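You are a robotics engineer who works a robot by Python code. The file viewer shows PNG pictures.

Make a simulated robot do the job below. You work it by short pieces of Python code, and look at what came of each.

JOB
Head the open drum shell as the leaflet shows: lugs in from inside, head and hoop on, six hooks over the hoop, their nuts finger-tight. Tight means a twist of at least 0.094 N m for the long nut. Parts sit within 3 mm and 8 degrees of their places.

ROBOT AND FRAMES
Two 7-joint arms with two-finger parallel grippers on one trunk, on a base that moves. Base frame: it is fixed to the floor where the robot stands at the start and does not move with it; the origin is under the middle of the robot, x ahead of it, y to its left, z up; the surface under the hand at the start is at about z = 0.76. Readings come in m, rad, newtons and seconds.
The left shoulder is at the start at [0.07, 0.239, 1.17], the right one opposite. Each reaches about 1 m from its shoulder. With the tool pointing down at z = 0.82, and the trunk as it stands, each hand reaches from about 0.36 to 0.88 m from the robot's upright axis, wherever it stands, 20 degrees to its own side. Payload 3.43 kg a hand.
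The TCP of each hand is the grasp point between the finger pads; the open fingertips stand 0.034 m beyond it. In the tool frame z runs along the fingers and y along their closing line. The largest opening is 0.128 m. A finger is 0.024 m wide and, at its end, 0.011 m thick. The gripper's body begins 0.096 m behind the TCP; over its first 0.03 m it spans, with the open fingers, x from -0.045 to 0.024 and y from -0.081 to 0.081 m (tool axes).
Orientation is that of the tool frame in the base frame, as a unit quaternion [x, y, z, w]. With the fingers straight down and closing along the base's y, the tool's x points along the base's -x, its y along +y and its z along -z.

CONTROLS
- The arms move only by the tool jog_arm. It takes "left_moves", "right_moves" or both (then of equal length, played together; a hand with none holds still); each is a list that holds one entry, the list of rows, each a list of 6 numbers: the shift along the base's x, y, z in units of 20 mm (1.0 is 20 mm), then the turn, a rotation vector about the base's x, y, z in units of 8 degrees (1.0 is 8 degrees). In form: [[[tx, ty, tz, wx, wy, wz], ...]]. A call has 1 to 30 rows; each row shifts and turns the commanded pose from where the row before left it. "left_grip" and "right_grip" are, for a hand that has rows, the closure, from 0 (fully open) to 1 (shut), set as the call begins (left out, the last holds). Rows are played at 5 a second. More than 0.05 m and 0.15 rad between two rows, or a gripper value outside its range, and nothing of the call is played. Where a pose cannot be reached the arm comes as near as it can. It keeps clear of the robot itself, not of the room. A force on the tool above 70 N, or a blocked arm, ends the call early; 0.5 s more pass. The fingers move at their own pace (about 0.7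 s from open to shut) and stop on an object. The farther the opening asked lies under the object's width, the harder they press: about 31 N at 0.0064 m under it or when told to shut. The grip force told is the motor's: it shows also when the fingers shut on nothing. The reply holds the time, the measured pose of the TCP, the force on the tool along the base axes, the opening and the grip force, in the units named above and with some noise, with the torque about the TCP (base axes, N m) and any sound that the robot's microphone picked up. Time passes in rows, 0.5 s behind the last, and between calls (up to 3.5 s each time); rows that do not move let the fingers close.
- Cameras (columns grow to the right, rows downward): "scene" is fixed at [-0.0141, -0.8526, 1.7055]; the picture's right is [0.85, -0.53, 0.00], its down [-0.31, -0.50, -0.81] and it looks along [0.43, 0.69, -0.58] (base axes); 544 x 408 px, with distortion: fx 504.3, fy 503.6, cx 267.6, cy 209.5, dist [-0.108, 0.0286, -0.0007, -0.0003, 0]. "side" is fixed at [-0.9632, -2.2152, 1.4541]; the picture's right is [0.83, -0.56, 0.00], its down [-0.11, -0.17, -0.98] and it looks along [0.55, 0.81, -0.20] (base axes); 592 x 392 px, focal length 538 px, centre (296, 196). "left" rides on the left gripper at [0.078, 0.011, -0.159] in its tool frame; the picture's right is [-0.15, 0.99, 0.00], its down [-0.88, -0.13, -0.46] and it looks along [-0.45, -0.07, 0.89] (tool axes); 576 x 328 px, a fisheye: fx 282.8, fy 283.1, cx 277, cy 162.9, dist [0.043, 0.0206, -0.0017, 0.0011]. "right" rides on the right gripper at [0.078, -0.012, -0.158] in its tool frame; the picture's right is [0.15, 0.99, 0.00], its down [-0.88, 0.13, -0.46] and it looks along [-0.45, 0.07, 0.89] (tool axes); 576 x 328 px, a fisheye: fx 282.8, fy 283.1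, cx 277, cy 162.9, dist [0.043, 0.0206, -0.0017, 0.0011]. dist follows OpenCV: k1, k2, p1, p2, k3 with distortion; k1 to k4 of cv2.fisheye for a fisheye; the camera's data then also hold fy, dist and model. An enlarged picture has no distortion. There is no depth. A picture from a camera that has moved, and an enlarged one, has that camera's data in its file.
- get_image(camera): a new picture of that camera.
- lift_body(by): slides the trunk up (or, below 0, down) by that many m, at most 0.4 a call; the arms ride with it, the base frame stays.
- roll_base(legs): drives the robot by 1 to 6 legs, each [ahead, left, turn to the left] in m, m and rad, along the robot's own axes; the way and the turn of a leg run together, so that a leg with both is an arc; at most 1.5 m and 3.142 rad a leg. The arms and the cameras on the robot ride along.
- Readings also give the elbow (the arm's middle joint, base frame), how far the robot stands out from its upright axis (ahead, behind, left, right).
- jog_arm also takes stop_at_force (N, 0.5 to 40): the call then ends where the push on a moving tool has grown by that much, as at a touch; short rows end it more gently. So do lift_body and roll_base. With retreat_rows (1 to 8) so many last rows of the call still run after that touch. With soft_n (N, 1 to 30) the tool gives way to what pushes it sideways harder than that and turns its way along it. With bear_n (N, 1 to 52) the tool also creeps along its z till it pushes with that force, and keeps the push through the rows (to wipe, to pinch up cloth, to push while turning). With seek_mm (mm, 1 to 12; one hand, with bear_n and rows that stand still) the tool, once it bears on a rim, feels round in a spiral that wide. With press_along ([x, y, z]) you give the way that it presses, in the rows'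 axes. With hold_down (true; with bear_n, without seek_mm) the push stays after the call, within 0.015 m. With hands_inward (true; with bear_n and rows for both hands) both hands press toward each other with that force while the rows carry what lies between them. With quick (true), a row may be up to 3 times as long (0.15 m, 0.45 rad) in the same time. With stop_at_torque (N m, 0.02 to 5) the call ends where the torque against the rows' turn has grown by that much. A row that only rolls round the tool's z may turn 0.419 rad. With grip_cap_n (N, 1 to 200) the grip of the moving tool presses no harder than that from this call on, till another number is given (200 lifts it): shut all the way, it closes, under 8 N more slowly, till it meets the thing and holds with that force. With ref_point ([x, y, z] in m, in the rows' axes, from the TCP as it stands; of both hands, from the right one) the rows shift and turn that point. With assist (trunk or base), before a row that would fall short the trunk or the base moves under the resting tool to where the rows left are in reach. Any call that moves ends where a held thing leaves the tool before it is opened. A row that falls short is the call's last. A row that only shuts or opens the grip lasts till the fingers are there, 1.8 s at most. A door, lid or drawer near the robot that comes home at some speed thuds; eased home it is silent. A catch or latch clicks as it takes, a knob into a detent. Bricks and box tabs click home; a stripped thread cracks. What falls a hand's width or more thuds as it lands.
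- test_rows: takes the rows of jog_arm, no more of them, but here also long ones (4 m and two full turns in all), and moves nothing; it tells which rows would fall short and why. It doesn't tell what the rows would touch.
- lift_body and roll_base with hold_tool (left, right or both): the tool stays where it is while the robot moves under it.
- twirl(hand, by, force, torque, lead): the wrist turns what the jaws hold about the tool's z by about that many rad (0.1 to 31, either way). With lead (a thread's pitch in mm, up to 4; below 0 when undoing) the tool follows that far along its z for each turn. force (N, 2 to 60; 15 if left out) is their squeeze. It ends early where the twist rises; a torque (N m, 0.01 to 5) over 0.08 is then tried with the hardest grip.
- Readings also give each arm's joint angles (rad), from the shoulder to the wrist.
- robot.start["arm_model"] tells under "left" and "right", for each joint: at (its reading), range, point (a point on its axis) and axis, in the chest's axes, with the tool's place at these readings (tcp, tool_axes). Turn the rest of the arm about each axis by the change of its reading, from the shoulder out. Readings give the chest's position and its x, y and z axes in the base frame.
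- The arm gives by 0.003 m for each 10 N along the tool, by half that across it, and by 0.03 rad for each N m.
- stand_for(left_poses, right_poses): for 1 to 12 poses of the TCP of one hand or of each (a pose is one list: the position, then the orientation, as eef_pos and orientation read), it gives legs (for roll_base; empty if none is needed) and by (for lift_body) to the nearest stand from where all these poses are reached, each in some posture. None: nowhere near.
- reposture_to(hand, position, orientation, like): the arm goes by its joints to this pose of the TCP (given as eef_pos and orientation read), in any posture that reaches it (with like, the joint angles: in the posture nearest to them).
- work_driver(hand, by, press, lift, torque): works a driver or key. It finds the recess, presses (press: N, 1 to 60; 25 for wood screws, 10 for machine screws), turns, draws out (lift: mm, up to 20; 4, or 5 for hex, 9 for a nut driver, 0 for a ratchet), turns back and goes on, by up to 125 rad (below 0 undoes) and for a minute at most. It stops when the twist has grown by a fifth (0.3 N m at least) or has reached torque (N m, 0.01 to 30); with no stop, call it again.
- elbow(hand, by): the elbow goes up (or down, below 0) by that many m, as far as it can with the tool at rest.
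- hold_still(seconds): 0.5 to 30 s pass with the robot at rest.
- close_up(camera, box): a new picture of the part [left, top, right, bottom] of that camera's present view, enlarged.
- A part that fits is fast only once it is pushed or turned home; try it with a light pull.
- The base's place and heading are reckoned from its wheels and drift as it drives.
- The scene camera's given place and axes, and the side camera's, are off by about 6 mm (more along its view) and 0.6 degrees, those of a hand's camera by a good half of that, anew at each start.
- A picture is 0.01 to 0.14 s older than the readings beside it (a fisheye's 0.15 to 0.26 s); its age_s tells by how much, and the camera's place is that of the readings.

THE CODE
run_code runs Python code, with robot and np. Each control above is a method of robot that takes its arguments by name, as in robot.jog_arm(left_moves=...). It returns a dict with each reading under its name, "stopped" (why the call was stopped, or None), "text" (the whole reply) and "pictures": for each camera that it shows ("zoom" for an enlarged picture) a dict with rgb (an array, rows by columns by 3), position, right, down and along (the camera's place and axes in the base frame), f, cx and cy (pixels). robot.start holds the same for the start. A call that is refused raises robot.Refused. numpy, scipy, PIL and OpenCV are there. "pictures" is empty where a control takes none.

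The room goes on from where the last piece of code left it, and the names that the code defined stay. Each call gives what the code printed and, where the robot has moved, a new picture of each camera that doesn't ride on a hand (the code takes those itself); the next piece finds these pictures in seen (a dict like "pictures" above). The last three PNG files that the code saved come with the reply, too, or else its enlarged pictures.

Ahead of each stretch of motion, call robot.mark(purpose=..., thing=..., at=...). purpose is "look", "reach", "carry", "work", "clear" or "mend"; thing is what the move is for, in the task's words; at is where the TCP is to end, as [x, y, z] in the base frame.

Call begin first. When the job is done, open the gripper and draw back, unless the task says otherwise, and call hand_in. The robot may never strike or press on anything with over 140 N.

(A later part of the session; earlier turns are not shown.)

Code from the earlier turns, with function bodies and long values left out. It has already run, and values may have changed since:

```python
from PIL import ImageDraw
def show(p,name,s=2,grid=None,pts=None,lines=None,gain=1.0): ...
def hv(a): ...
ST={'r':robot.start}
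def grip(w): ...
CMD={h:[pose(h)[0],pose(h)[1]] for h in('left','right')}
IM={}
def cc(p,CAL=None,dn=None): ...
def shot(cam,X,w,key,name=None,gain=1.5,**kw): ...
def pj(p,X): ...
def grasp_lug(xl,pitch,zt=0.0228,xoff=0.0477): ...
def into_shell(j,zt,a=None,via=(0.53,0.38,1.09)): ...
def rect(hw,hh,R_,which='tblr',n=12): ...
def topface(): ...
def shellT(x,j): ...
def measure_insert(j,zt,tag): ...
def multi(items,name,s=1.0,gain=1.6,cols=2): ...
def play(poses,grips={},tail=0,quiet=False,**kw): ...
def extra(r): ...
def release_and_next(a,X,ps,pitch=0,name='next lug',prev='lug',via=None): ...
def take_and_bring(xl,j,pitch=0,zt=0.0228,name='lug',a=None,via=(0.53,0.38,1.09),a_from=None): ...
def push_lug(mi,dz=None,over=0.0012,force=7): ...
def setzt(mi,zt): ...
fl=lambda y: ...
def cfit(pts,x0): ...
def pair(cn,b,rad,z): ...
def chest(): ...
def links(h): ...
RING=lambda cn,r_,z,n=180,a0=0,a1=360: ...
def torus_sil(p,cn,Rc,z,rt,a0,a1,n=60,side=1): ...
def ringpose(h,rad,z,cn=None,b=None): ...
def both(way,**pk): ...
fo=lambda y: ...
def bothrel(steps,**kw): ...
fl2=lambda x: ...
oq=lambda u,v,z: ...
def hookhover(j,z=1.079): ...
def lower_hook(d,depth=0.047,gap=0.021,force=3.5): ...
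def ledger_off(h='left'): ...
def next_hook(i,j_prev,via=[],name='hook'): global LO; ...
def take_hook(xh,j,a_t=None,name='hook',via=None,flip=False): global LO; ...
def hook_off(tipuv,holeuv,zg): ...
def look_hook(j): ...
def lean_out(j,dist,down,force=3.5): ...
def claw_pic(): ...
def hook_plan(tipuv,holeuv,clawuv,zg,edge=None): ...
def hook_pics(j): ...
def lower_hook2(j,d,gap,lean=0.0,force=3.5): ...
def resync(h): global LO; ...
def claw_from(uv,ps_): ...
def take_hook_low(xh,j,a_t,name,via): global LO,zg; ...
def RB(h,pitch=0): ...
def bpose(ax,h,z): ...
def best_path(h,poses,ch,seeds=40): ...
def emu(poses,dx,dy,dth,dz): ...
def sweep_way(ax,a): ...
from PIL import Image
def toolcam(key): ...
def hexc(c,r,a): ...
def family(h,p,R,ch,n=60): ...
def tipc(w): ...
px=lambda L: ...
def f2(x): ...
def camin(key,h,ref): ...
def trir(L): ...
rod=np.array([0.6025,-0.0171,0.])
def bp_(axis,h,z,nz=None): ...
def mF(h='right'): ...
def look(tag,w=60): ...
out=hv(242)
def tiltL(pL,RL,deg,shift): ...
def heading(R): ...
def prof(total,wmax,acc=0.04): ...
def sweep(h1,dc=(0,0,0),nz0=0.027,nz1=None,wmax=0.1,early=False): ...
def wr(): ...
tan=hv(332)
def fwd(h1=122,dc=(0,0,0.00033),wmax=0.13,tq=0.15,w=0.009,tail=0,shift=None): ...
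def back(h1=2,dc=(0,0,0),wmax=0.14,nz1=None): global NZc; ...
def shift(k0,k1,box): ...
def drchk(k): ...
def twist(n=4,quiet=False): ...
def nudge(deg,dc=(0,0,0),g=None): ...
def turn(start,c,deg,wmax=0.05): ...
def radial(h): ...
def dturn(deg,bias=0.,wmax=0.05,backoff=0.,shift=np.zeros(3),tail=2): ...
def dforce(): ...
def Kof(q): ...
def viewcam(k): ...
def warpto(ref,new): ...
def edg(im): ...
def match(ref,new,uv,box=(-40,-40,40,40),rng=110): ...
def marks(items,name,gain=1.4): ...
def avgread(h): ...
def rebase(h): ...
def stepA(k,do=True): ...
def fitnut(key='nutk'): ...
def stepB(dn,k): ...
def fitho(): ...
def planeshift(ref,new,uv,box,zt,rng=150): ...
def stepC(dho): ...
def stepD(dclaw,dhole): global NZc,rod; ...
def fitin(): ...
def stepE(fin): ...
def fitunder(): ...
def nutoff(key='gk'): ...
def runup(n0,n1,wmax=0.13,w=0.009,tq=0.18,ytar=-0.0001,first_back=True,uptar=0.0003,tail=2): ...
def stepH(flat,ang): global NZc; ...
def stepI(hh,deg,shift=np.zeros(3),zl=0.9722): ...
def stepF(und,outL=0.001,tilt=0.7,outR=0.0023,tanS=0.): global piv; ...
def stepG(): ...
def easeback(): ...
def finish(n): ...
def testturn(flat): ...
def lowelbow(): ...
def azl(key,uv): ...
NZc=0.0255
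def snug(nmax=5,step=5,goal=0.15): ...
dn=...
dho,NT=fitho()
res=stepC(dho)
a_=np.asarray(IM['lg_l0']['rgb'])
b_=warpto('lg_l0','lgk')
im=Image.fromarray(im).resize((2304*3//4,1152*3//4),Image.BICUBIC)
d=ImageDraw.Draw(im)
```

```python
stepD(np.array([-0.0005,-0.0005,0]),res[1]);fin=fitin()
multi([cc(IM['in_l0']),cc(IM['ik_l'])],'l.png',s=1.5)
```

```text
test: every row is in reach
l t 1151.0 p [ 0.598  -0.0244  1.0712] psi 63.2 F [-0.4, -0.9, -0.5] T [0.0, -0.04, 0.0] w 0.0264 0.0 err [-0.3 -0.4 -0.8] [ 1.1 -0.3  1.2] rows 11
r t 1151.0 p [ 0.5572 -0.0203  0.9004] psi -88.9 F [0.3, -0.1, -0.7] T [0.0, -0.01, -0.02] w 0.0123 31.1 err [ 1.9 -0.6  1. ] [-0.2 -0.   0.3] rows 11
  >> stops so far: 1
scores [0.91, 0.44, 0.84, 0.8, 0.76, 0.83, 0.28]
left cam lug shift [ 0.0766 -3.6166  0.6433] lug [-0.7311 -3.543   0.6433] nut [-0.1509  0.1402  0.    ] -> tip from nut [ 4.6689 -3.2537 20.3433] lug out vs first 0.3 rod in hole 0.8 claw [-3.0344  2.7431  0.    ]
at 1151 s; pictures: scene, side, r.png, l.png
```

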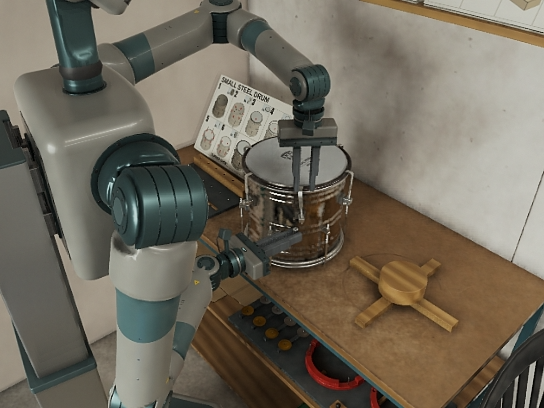

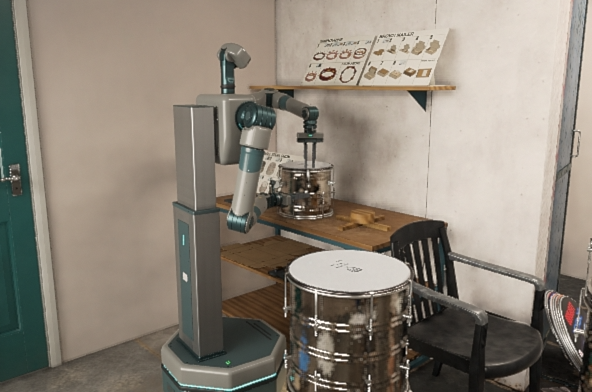

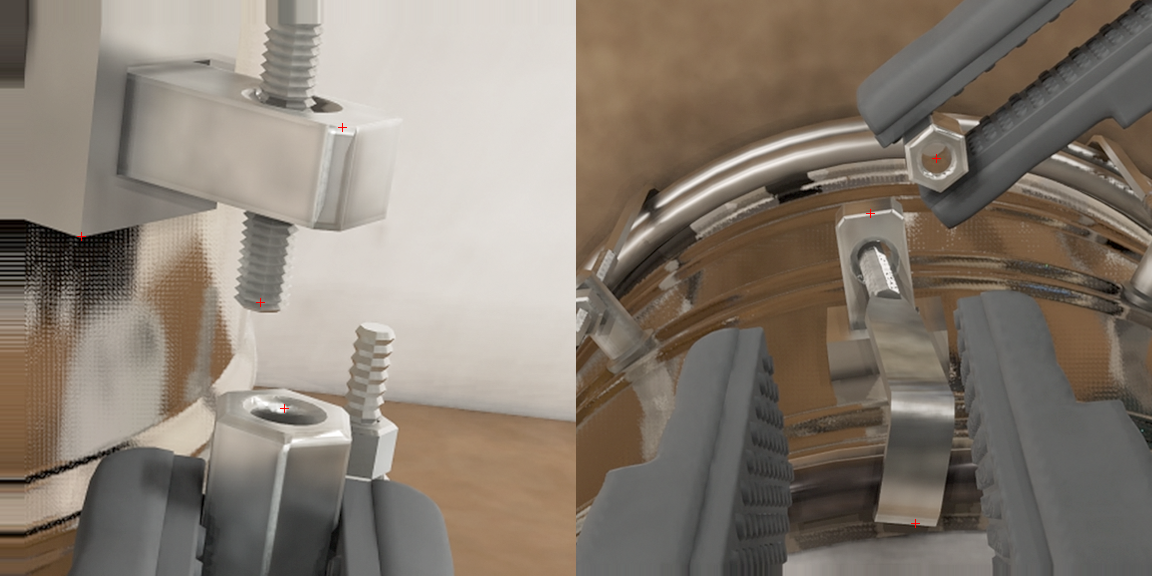

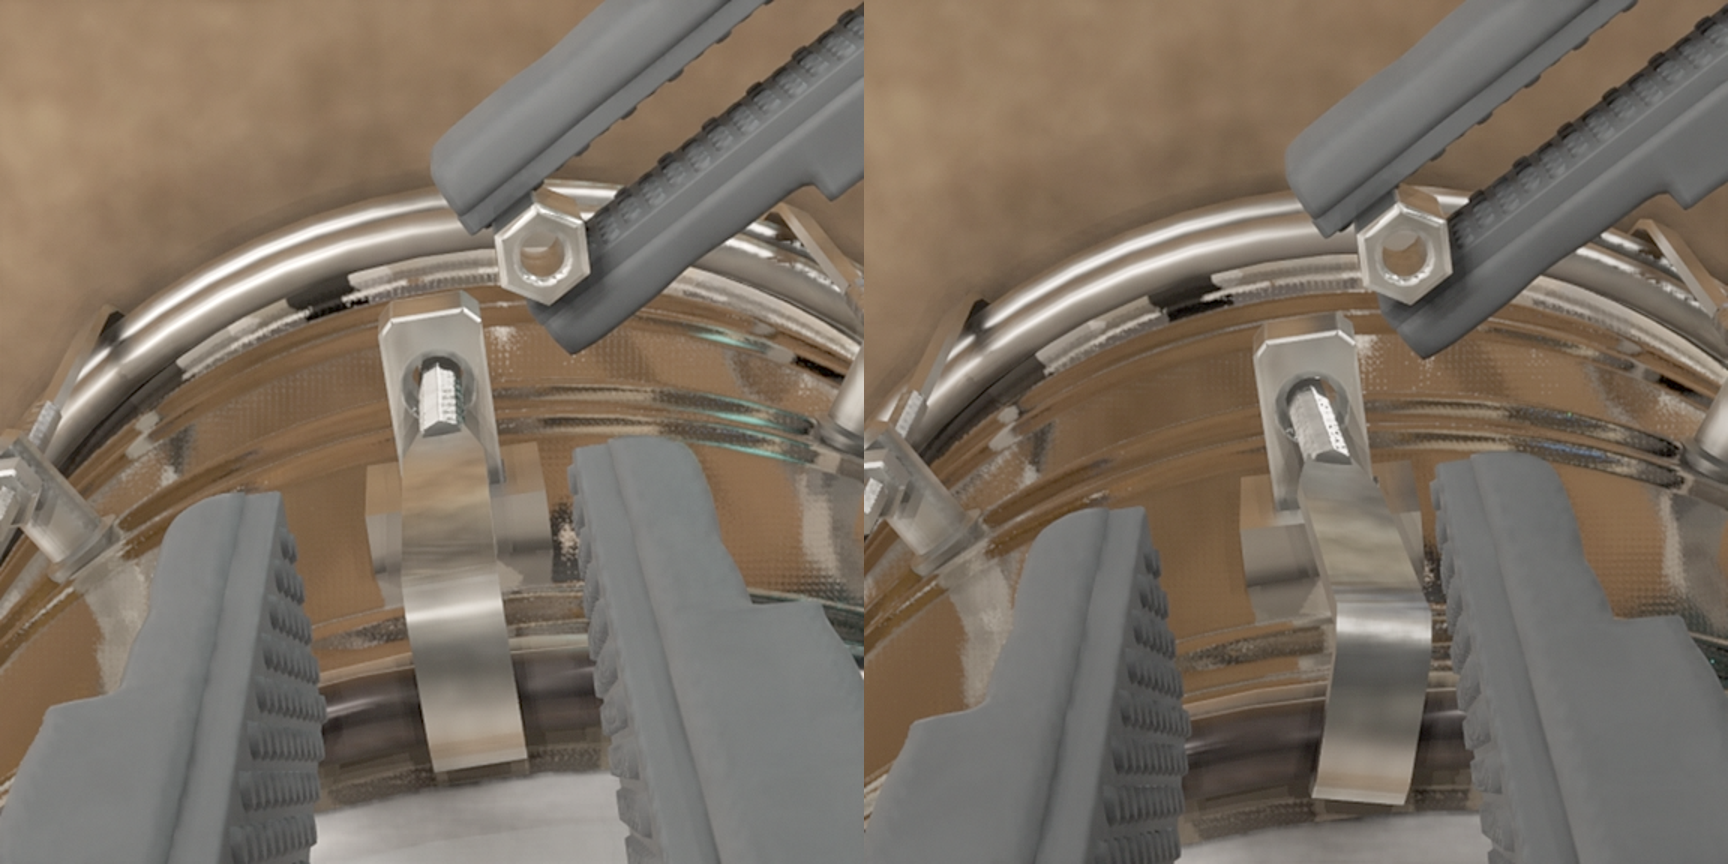

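```python
def stepE2(tip,dclaw,w=0.031):
    dl=CMD['left'][1]@np.array([dclaw[0]*0.7,0.0004+dclaw[1],0.028]);dr=CMD['right'][1]@np.array([tip[0]-0.003,tip[1]-0.0006,tip[2]])
    fr=[0.15,0.4,0.7,0.92,1.0]
    robot.mark(purpose='carry',thing='long nut (left hand steadies the hook)',at=[float(v) for v in CMD['right'][0]+dr])
    hz=dl*[1,1,0]
    r=play({'left':[(CMD['left'][0]+hz*min(1,t*3)+(dl-hz)*t,CMD['left'][1]) for t in fr],'right':[(CMD['right'][0]+dr*t,CMD['right'][1]) for t in fr]},{'left':grip(w)},stop_at_force=6,quiet=True)
    if r['stopped']: print(r['stopped']);return
    play({'left':[tuple(CMD['left'])]},{'left':1.0})
    return fitunder()
und=stepE2(fin[0]+[0,0.0,-0.0008],np.array([-0.0018,0.0013,0]));print(und)
shot('left',np.r_[rod[:2],0.99],120,'pl5','l.png')
```

```text
l t 1153.3 p [ 0.5963 -0.0218  1.044 ] psi 63.2 F [-0.07, 0.31, 0.75] T [0.01, -0.01, 0.02] w 0.0093 30.8 err [-1.1  0.3  0. ] [ 0.9 -0.2  1.2] rows 1
  >> stops so far: 1
scores [0.7, 0.92, 0.96, 0.91] rod from nut: y -0.88 z 1.18 gap 1.71
(np.float64(-0.0008792203908762485), np.float64(0.0011792442711525467), np.float64(0.0017105788989566833))
at 1153 s; pictures: scene, side, r.png, l.png
```

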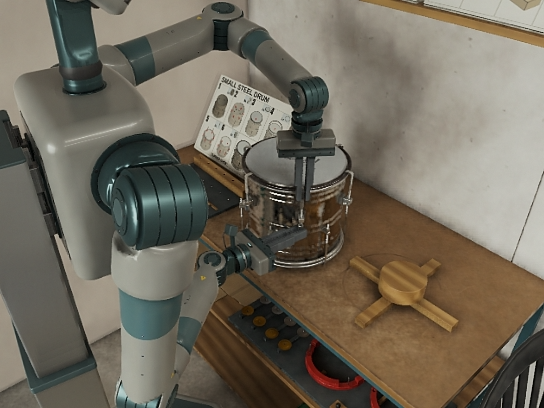

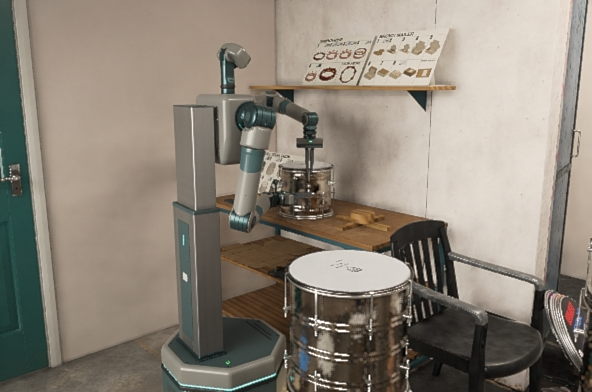

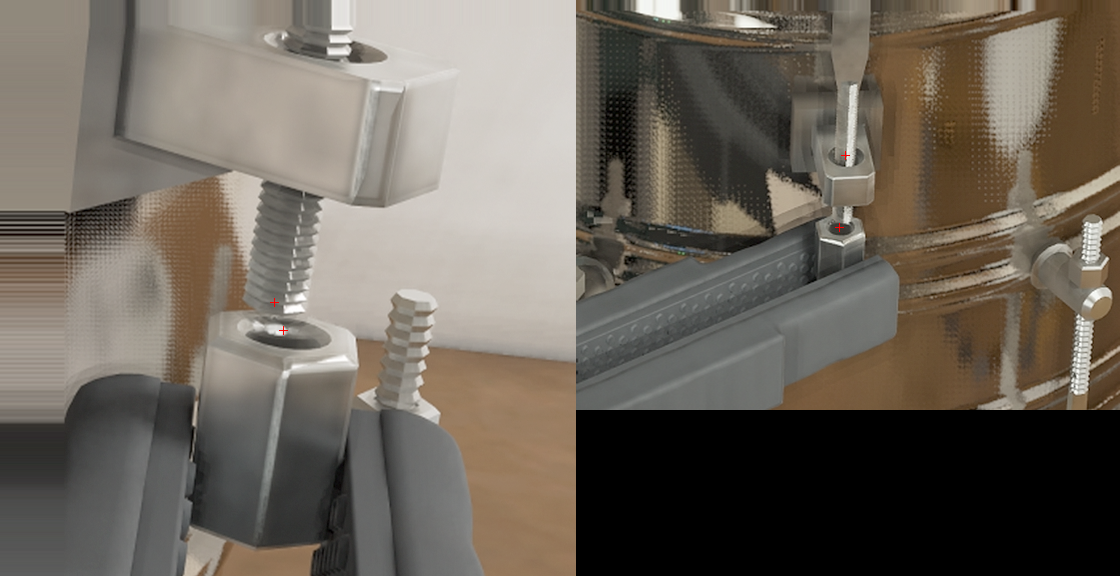

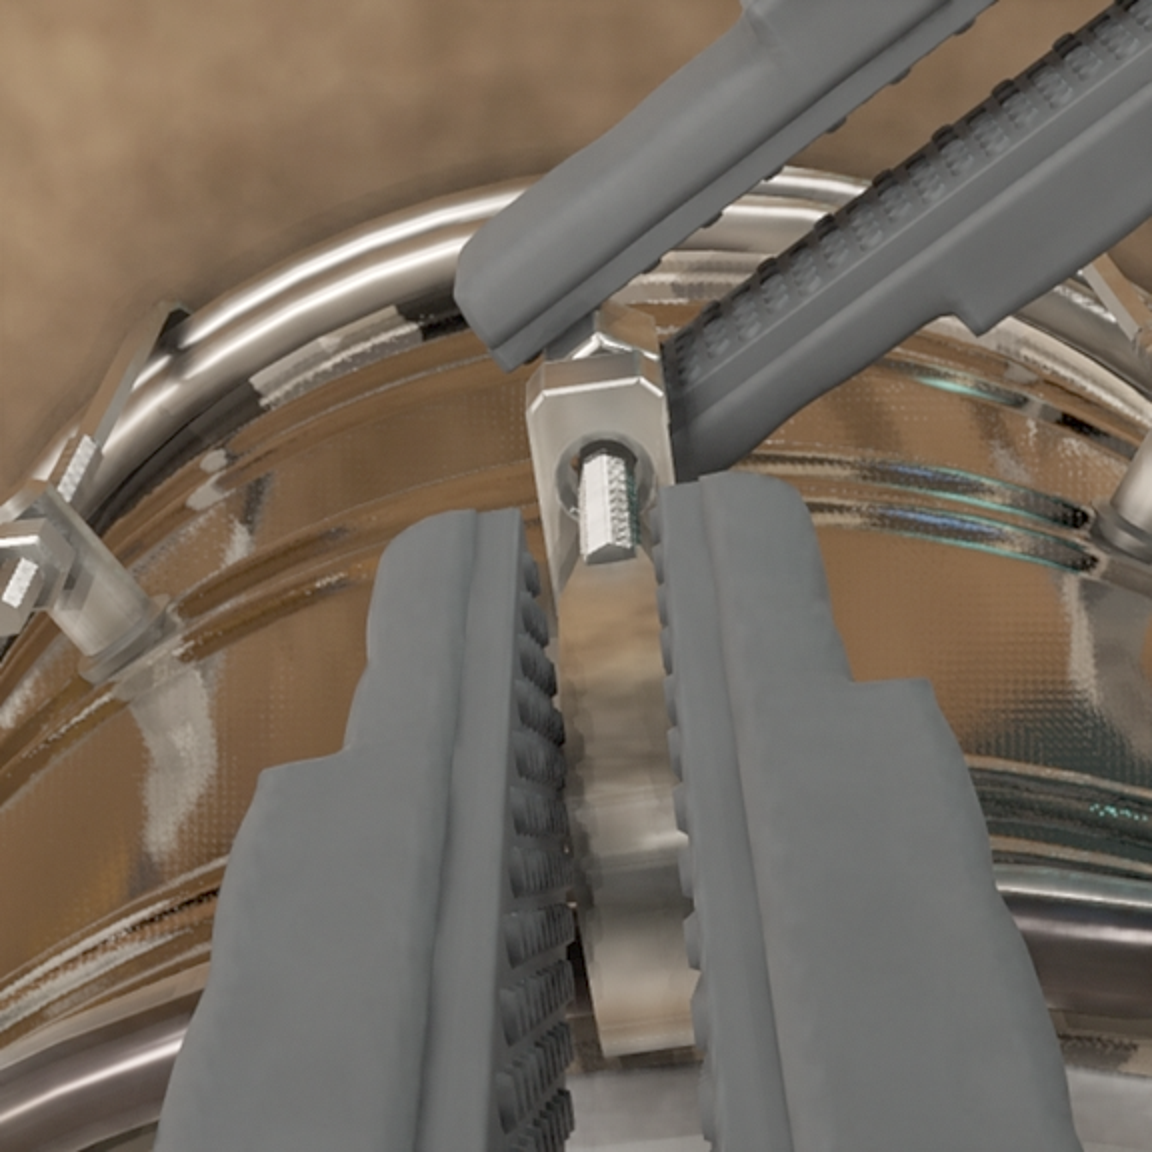

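```python
r=stepF(und,outL=0.001,tilt=0.8,outR=0.0024,tanS=0.)
show(cc(IM['f1']),'r.png',gain=1.4);print(mF('left'))
```

```text
t 1156 hd 2.6  Fr out -0.6 tan -0.6 z 0.1 | Tz(nut) 0.02 Tpitch 0.06 Troll -0.06 | Fl out -2.1 tan 0.3 z 3.1 Tl [-0.04, -0.03, -0.03] w 0.0123 err [0.5 0.8 0. ] 
[1.2  1.71 3.07]
at 1156 s; pictures: scene, side, r.png
```

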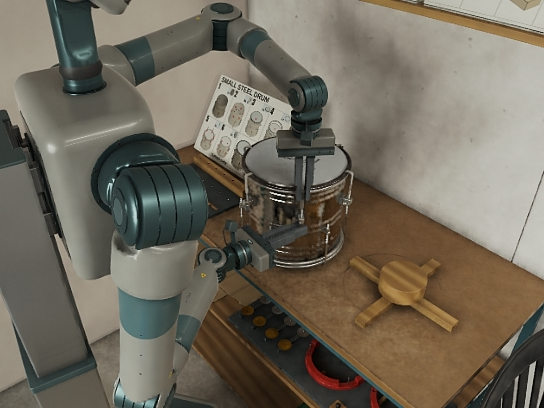

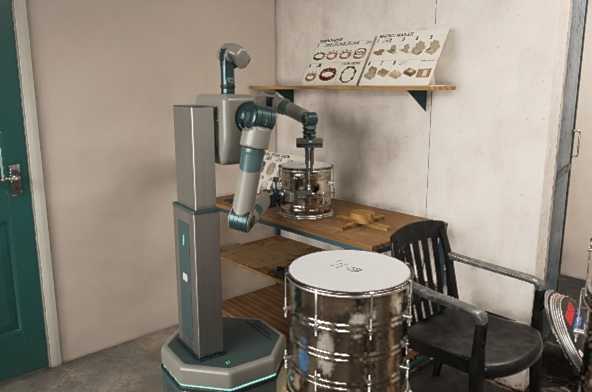

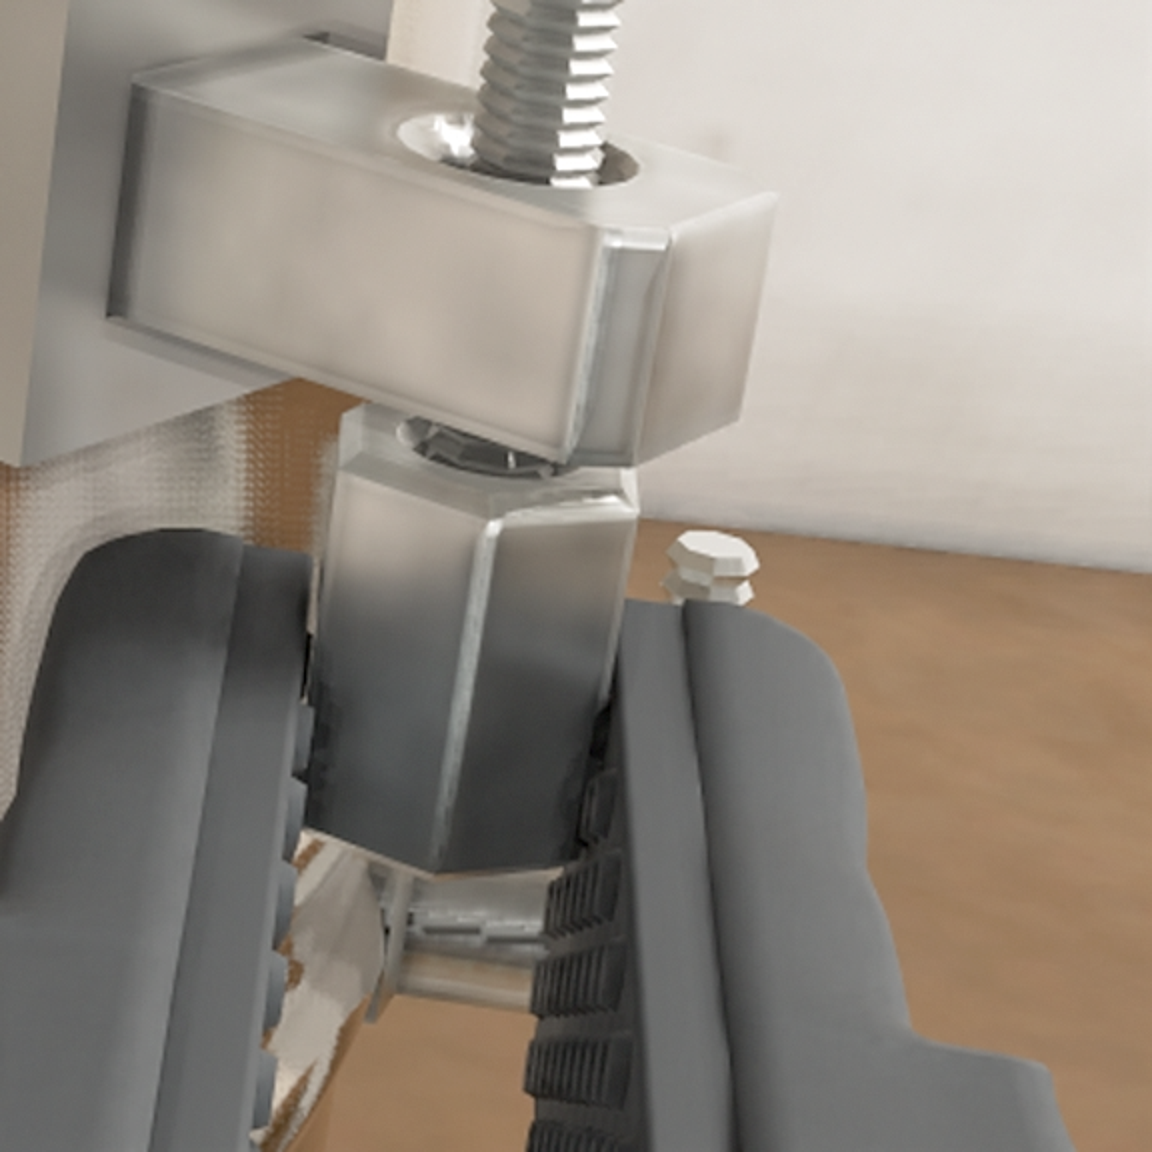

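```python
FF=stepG();print(FF)
multi([cc(IM['f2']),cc(IM['f3'])],'r.png',s=1.3)
```

```text
test: every row is in reach
t 1160 hd 122.2  Fr out 1.2 tan -5.1 z 0.1 | Tz(nut) -0.01 Tpitch 0.07 Troll 0.03 | Fl out -2.3 tan 0.8 z 2.8 Tl [0.07, -0.26, -0.04] w 0.0123 err [-0.6 -0.3  1.8] 
t 1162 hd 122.3  Fr out 0.3 tan -1.8 z 2.1 | Tz(nut) 0.03 Tpitch -0.02 Troll 0.07 | Fl out -2.8 tan 0.3 z 2.0 Tl [0.12, -0.21, -0.02] w 0.0123 err [ 1.1 -0.4  4.4] 
[0.815, 0.297, -1.164, 0.946, -0.654, 1.534, -1.883] 0.003
(array([-5.03,  1.31,  0.07]), array([-1.72,  0.54,  2.14]))
at 1162 s; pictures: scene, side, r.png
```

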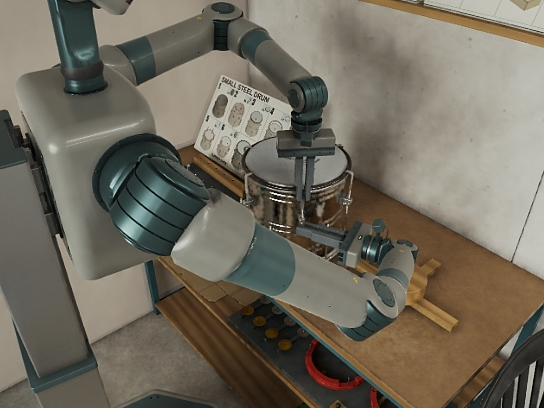

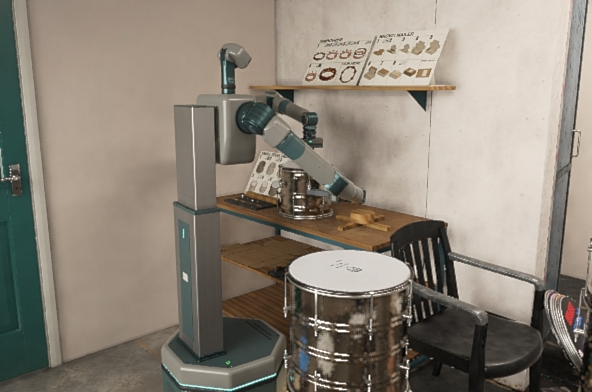

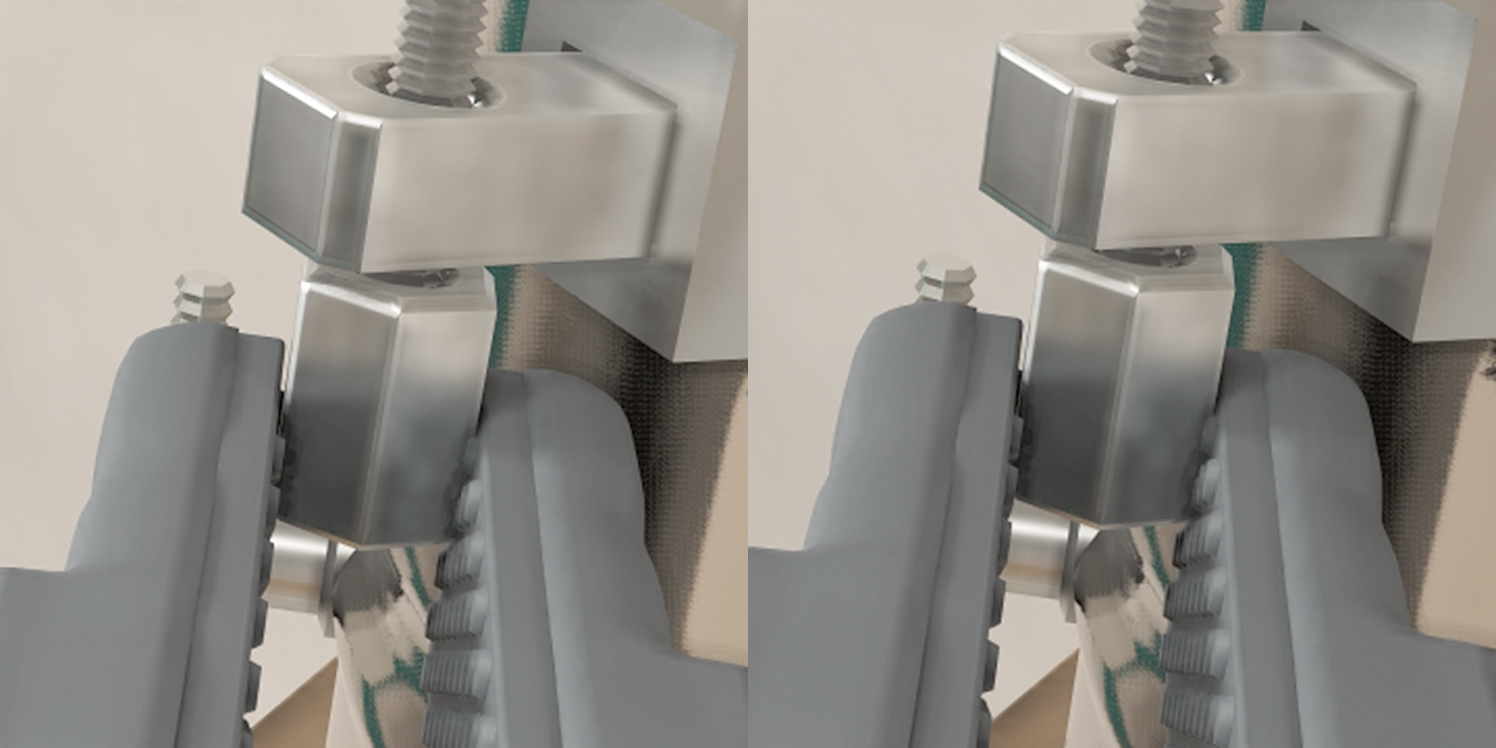

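```python
pR,RR=CMD['right'];c_=mF()*[1,1,0]*0.0003
play({'right':[(pR+(c_-[0,0,0.002])*t,RR) for t in(0.5,1)]},tail=2,quiet=True);wr()
shot('right',np.r_[rod[:2],0.927],60,'f4')
multi([cc(IM['f2']),cc(IM['f4'])],'r.png',s=1.3)
```

```text
t 1163 hd 122.2  Fr out -0.7 tan -1.2 z 6.5 | Tz(nut) -0.01 Tpitch -0.20 Troll 0.04 | Fl out -3.1 tan 1.2 z 1.6 Tl [0.13, -0.22, 0.0] w 0.0123 err [ 0.8 -0.6  4. ]
at 1163 s; pictures: scene, side, r.png
```

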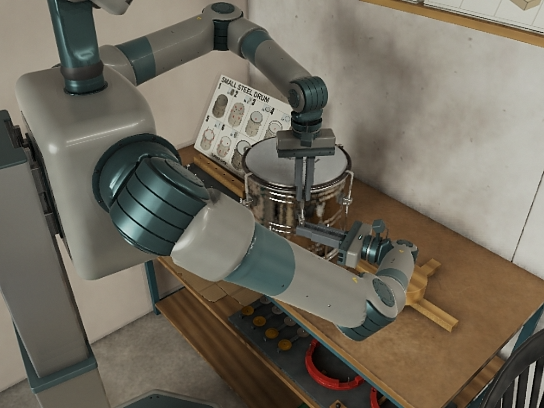

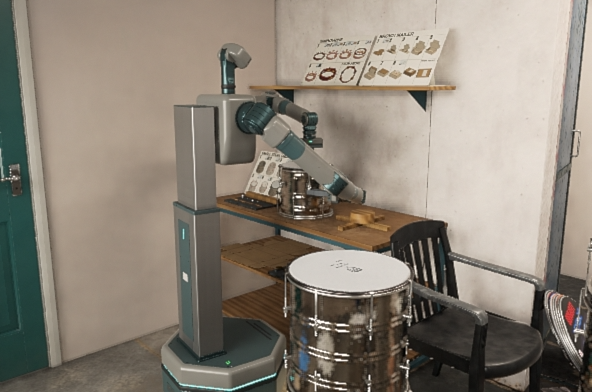

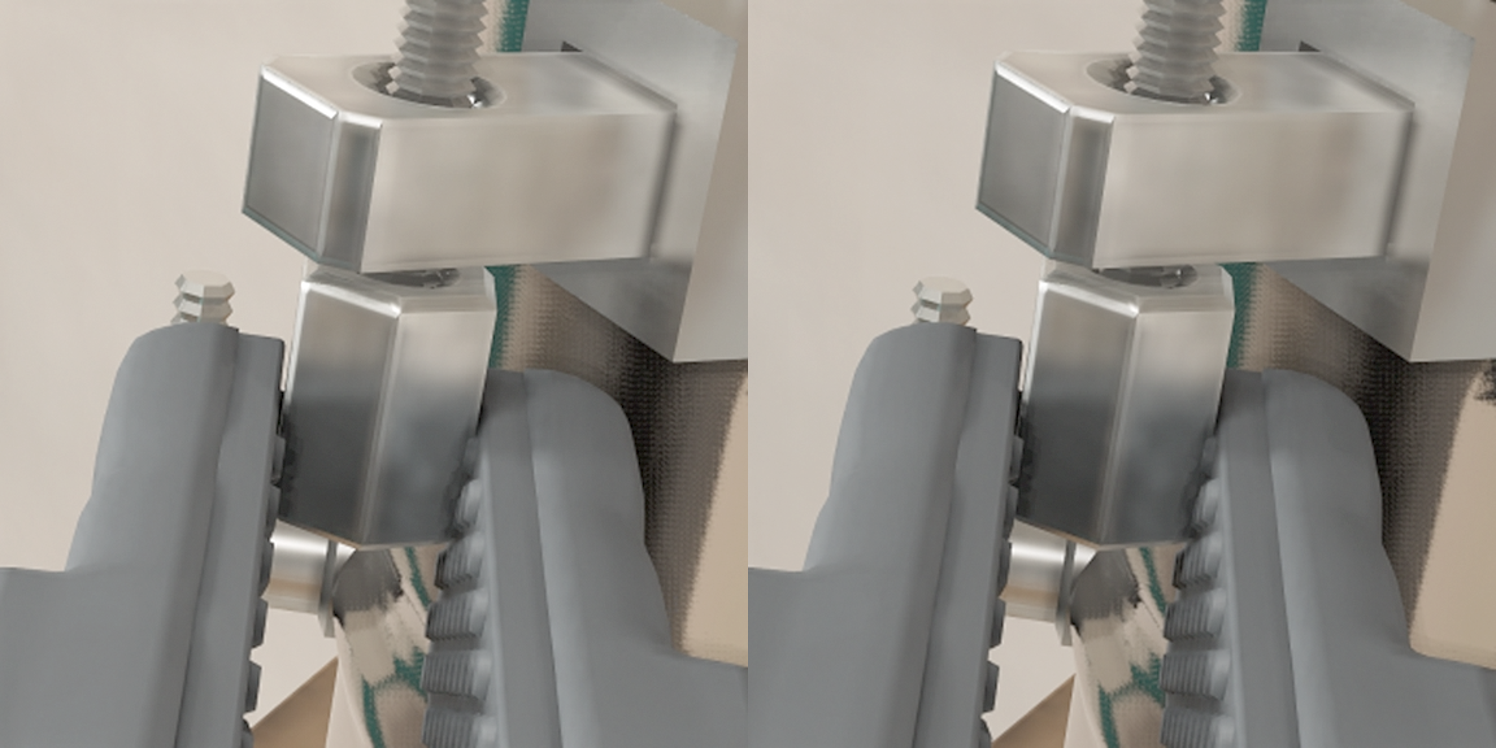

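```python
easeback()
okk=runup(2,8,wmax=0.14,first_back=False);print(okk)
show(cc(IM['gk']),'r.png',s=1,gain=1.4)
```

```text
t 1168 hd 2.1  Fr out 0.1 tan 0.2 z -0.2 | Tz(nut) 0.07 Tpitch 0.02 Troll -0.01 | Fl out -2.1 tan 0.5 z 2.7 Tl [0.07, -0.1, -0.02] w 0.0202 err [ 1.7 -0.4  1.6] 
[-0.258, -0.108, -0.702, 1.845, -1.632, -0.613, -1.805] [0.0688, -0.2313, 0.8984]
#2 y 2.0 up 1.3 s 0.80 J1 -0.26 t 1174 hd 122.2  Fr out 0.8 tan -0.5 z -1.1 | Tz(nut) -0.02 Tpitch 0.01 Troll -0.00 | Fl out -3.6 tan -0.4 z 2.1 Tl [0.1, -0.08, 0.02] w 0.0124 err [ 1.8 -2.1  1. ] 
#3 y 0.7 up 0.2 s 0.80 J1 -0.19 t 1184 hd 122.3  Fr out 0.6 tan -0.7 z 0.8 | Tz(nut) 0.03 Tpitch -0.07 Troll 0.02 | Fl out -3.3 tan 0.2 z 1.4 Tl [0.15, -0.1, -0.01] w 0.0127 err [ 2.9 -1.5  0.8] 
#4 y 1.1 up 1.3 s 0.74 J1 -0.21 t 1195 hd 122.2  Fr out 1.3 tan 0.2 z 0.1 | Tz(nut) -0.02 Tpitch -0.05 Troll -0.02 | Fl out -1.8 tan -0.4 z 2.2 Tl [0.2, -0.09, 0.02] w 0.0126 err [ 2.3 -1.6  0.5] 
#5 y -0.4 up 1.2 s 0.78 J1 -0.24 t 1206 hd 122.2  Fr out 0.0 tan -0.8 z -0.0 | Tz(nut) 0.01 Tpitch -0.03 Troll 0.04 | Fl out -1.6 tan 0.2 z 0.6 Tl [0.11, -0.13, 0.03] w 0.0126 err [ 2.6 -0.5  0.1] 
#6 y 0.7 up 0.8 s 0.72 J1 -0.27 t 1216 hd 122.2  Fr out 0.2 tan 1.2 z 0.4 | Tz(nut) -0.03 Tpitch -0.10 Troll 0.12 | Fl out -1.2 tan -0.1 z -0.1 Tl [0.12, -0.11, 0.01] w 0.0128 err [ 1.9 -1.1  0. ] 
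#7 y 0.4 up 0.2 s 0.74 J1 -0.27 t 1225 hd 122.2  Fr out -3.0 tan -3.0 z 0.5 | Tz(nut) -0.02 Tpitch 0.03 Troll 0.02 | Fl out 0.6 tan 0.7 z -0.2 Tl [0.07, -0.18, -0.01] w 0.0126 err [ 1.7  0.  -0.7] 
#8 y 0.9 up 0.9 s 0.70 J1 -0.27 t 1236 hd 122.2  Fr out -0.6 tan -0.7 z 0.7 | Tz(nut) -0.05 Tpitch -0.06 Troll 0.04 | Fl out -0.4 tan 0.4 z -0.2 Tl [0.11, -0.14, 0.01] w 0.0126 err [ 1.8 -0.3 -0.3] 
True
at 1235 s; pictures: scene, side, r.png
```

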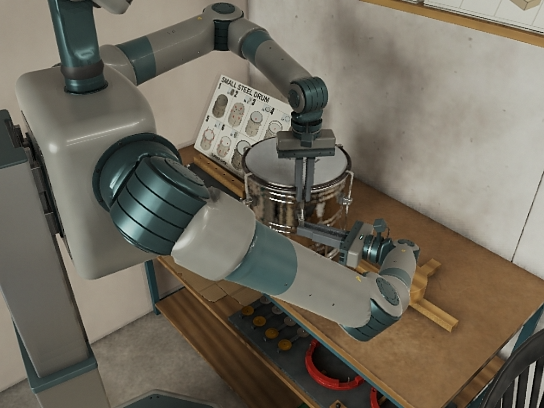

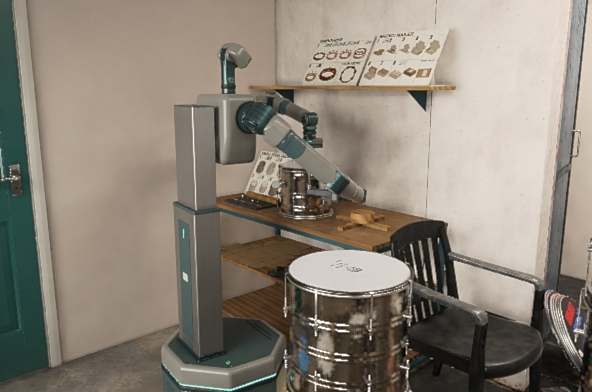

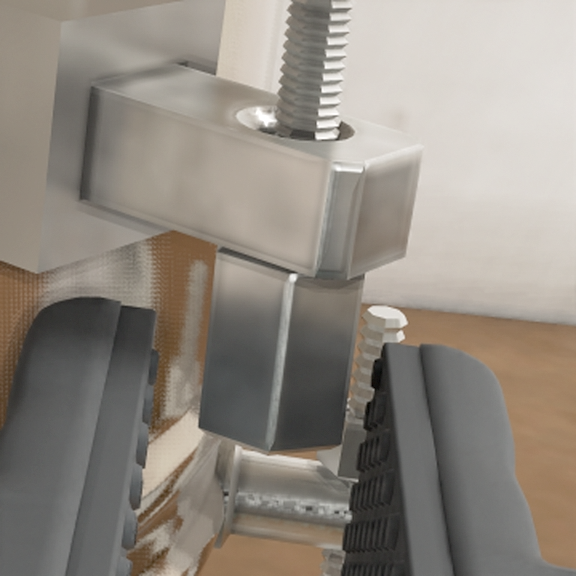

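```python
okk=runup(9,14,wmax=0.14);print(okk)
show(cc(IM['gk']),'r.png',s=1,gain=1.4)
```

```text
#9 y 0.1 up 1.0 s 0.67 J1 -0.20 t 1246 hd 122.3  Fr out -0.0 tan -0.7 z -0.3 | Tz(nut) -0.03 Tpitch -0.02 Troll 0.11 | Fl out -0.3 tan 0.1 z 0.2 Tl [0.06, -0.11, 0.01] w 0.0124 err [ 2.1  0.5 -1.3] 
#10 y 0.2 up 0.2 s 0.68 J1 -0.23 t 1256 hd 122.3  Fr out -3.2 tan -1.4 z 1.5 | Tz(nut) 0.03 Tpitch -0.05 Troll 0.06 | Fl out 1.0 tan 0.4 z -0.3 Tl [0.04, -0.13, -0.04] w 0.0124 err [ 3.  -0.1 -1.8] 
#11 y 0.1 up 0.7 s 0.68 J1 -0.26 t 1265 hd 122.2  Fr out -1.0 tan -0.5 z 0.8 | Tz(nut) -0.05 Tpitch -0.08 Troll 0.08 | Fl out 0.4 tan 0.6 z -0.4 Tl [0.12, -0.08, 0.0] w 0.0124 err [ 3.1 -0.3 -1.2] 
#12 y -0.0 up 0.7 s 0.70 J1 -0.20 t 1276 hd 122.2  Fr out -3.1 tan -3.5 z 0.9 | Tz(nut) -0.04 Tpitch 0.04 Troll 0.01 | Fl out 1.3 tan 1.3 z -0.1 Tl [0.03, -0.16, -0.02] w 0.0126 err [ 3.4 -1.  -1.3] 
#13 y 0.3 up 0.7 s 0.73 J1 -0.20 t 1286 hd 121.9  Fr out -3.6 tan -3.0 z -0.0 | Tz(nut) -0.02 Tpitch -0.00 Troll 0.04 | Fl out 2.2 tan 1.2 z 0.0 Tl [0.03, -0.16, 0.01] w 0.0125 err [ 4.2 -1.2 -3.4] 
#14 y 0.3 up 0.4 s 0.69 J1 -0.21 t 1296 hd 122.2  Fr out -1.6 tan -3.9 z 0.1 | Tz(nut) -0.04 Tpitch 0.06 Troll 0.03 | Fl out 1.3 tan 0.8 z -0.3 Tl [0.04, -0.17, -0.04] w 0.0126 err [ 3.1 -1.  -2.8] 
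True
at 1296 s; pictures: scene, side, r.png
```

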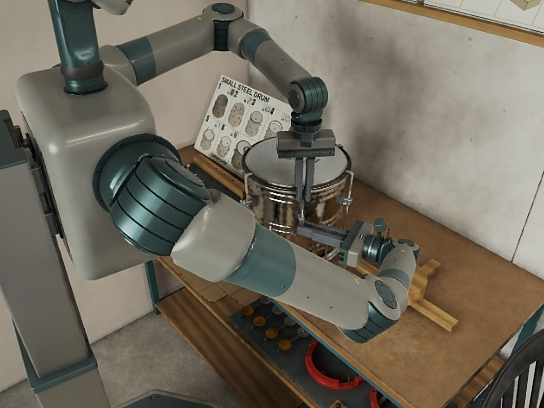

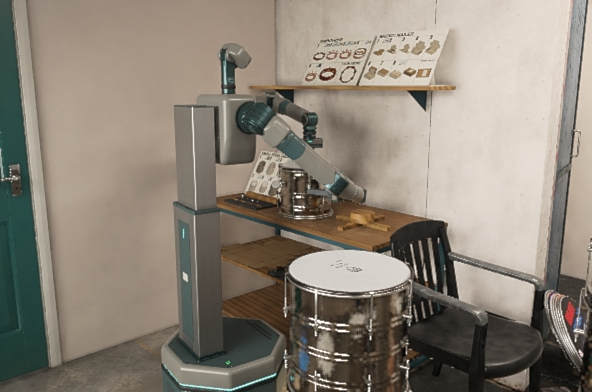

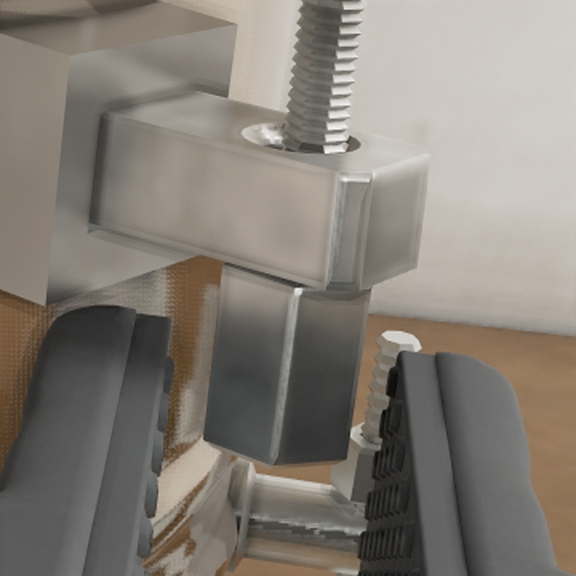

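```python
def finish2(n):
    global NZc
    robot.mark(purpose='work',thing='long nut %d (tighten)'%n,at=[float(v) for v in CMD['right'][0]])
    okk=runup(15,15,wmax=0.12,w=0.0,tq=0.17,uptar=0.0008,tail=2)
    if ST['r']['stopped']: print('stop in 15');return
    F=mF();ft=F@tan;fo=F@out+0.8
    dc=np.clip(ft*0.0003,-0.0008,0.0008)*tan*(abs(ft)>0.7)+np.clip(fo*0.0002,-0.0005,0.0005)*out*(abs(fo)>0.8)
    PR=[tuple(CMD['right'])]+sweep(2,dc,nz0=NZc,nz1=0.027,wmax=0.14,early=True);NZc=0.027
    play({'right':PR},{'right':grip(0.0187)},quiet=True);wr()
    y,up,s=nutoff();print('y %.1f up %.1f s %.2f'%(y*1e3,up*1e3,s))
    if s<0.55 or abs(y)>0.0025 or abs(up)>0.004: show(cc(IM['gk']),'r.png',s=1,gain=1.4);return
    sh=CMD['right'][1]@np.array([np.clip((up-0.0003)*0.8,-0.001,0.0015),np.clip((y+0.0001)*0.6,-0.0007,0.0007),0])
    play({'right':[(CMD['right'][0]+sh,CMD['right'][1])]},{'right':1.0},quiet=True)
    p,R=CMD['right'];c=p+R[:,2]*NZc
    hs=list(2+np.cumsum([1.5,3,4.5,6,7,7,7,7,6,5,4]+[3]*14))
    PR=[(c+[0,0,0.0002*(h-2)/100]-hv(h)*NZc,RB(h)) for h in hs]
    r=play({'right':PR},quiet=True,stop_at_torque=0.15);wr()
    shot('right',np.r_[rod[:2],0.927],60,'g2','r.png')
finish2(5)
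```

```text
#15 y 0.3 up 0.8 s 0.70 J1 -0.23 t 1307 hd 122.2  Fr out -0.9 tan -0.9 z 0.3 | Tz(nut) -0.14 Tpitch -0.09 Troll 0.04 | Fl out 1.0 tan 0.2 z -0.1 Tl [0.02, -0.09, 0.03] w 0.0125 err [ 4.1 -1.3 -2.7] 
t 1311 hd 2.2  Fr out -0.4 tan -0.2 z 0.2 | Tz(nut) -0.00 Tpitch 0.03 Troll 0.02 | Fl out 2.0 tan 1.1 z 0.3 Tl [0.02, -0.05, -0.06] w 0.0181 err [ 4.1 -0.5 -2.2] 
y -0.2 up 0.1 s 0.68
t 1317 hd 70.5  Fr out -1.5 tan 1.1 z -0.6 | Tz(nut) -0.08 Tpitch 0.02 Troll 0.03 | Fl out 0.6 tan 0.8 z 0.1 Tl [0.02, 0.0, -0.05] w 0.0122 err [0. 0. 0.] stopped in row 17 (right hand): the torque grew by the amount asked; the commanded pose is now the measured one
at 1317 s; pictures: scene, side, r.png
```

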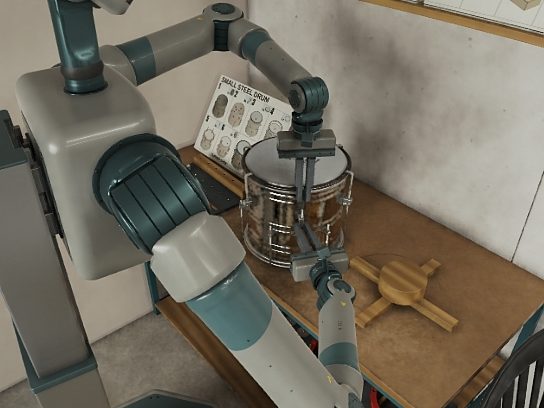

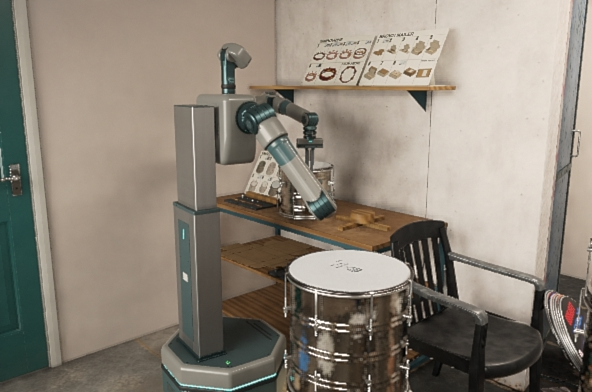

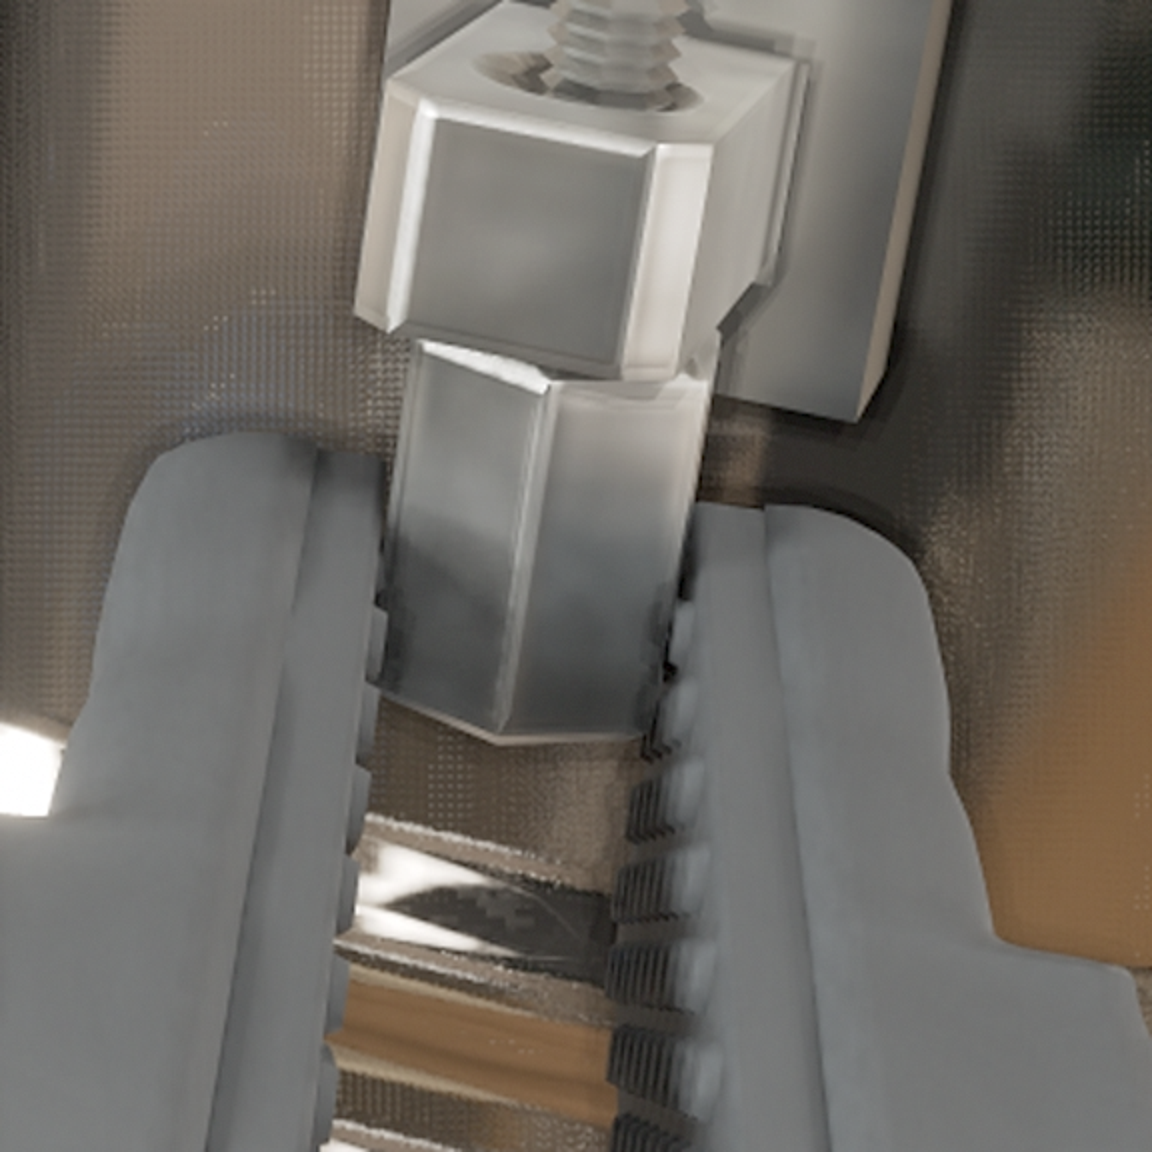

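```python
t_=snug(nmax=5,step=4.5,goal=0.15)
shot('right',np.r_[rod[:2],0.927],60,'g2','r.png')
```

```text
hd 74.0 twist 0.232 (raw [-0.3  -0.24 -0.29]) F out 2.1 tan 2.1 z 0.1 | left Tz 0.083 F out -0.4 tan 1.5 z -0.2 w 0.0125
at 1319 s; pictures: scene, side, r.png
```

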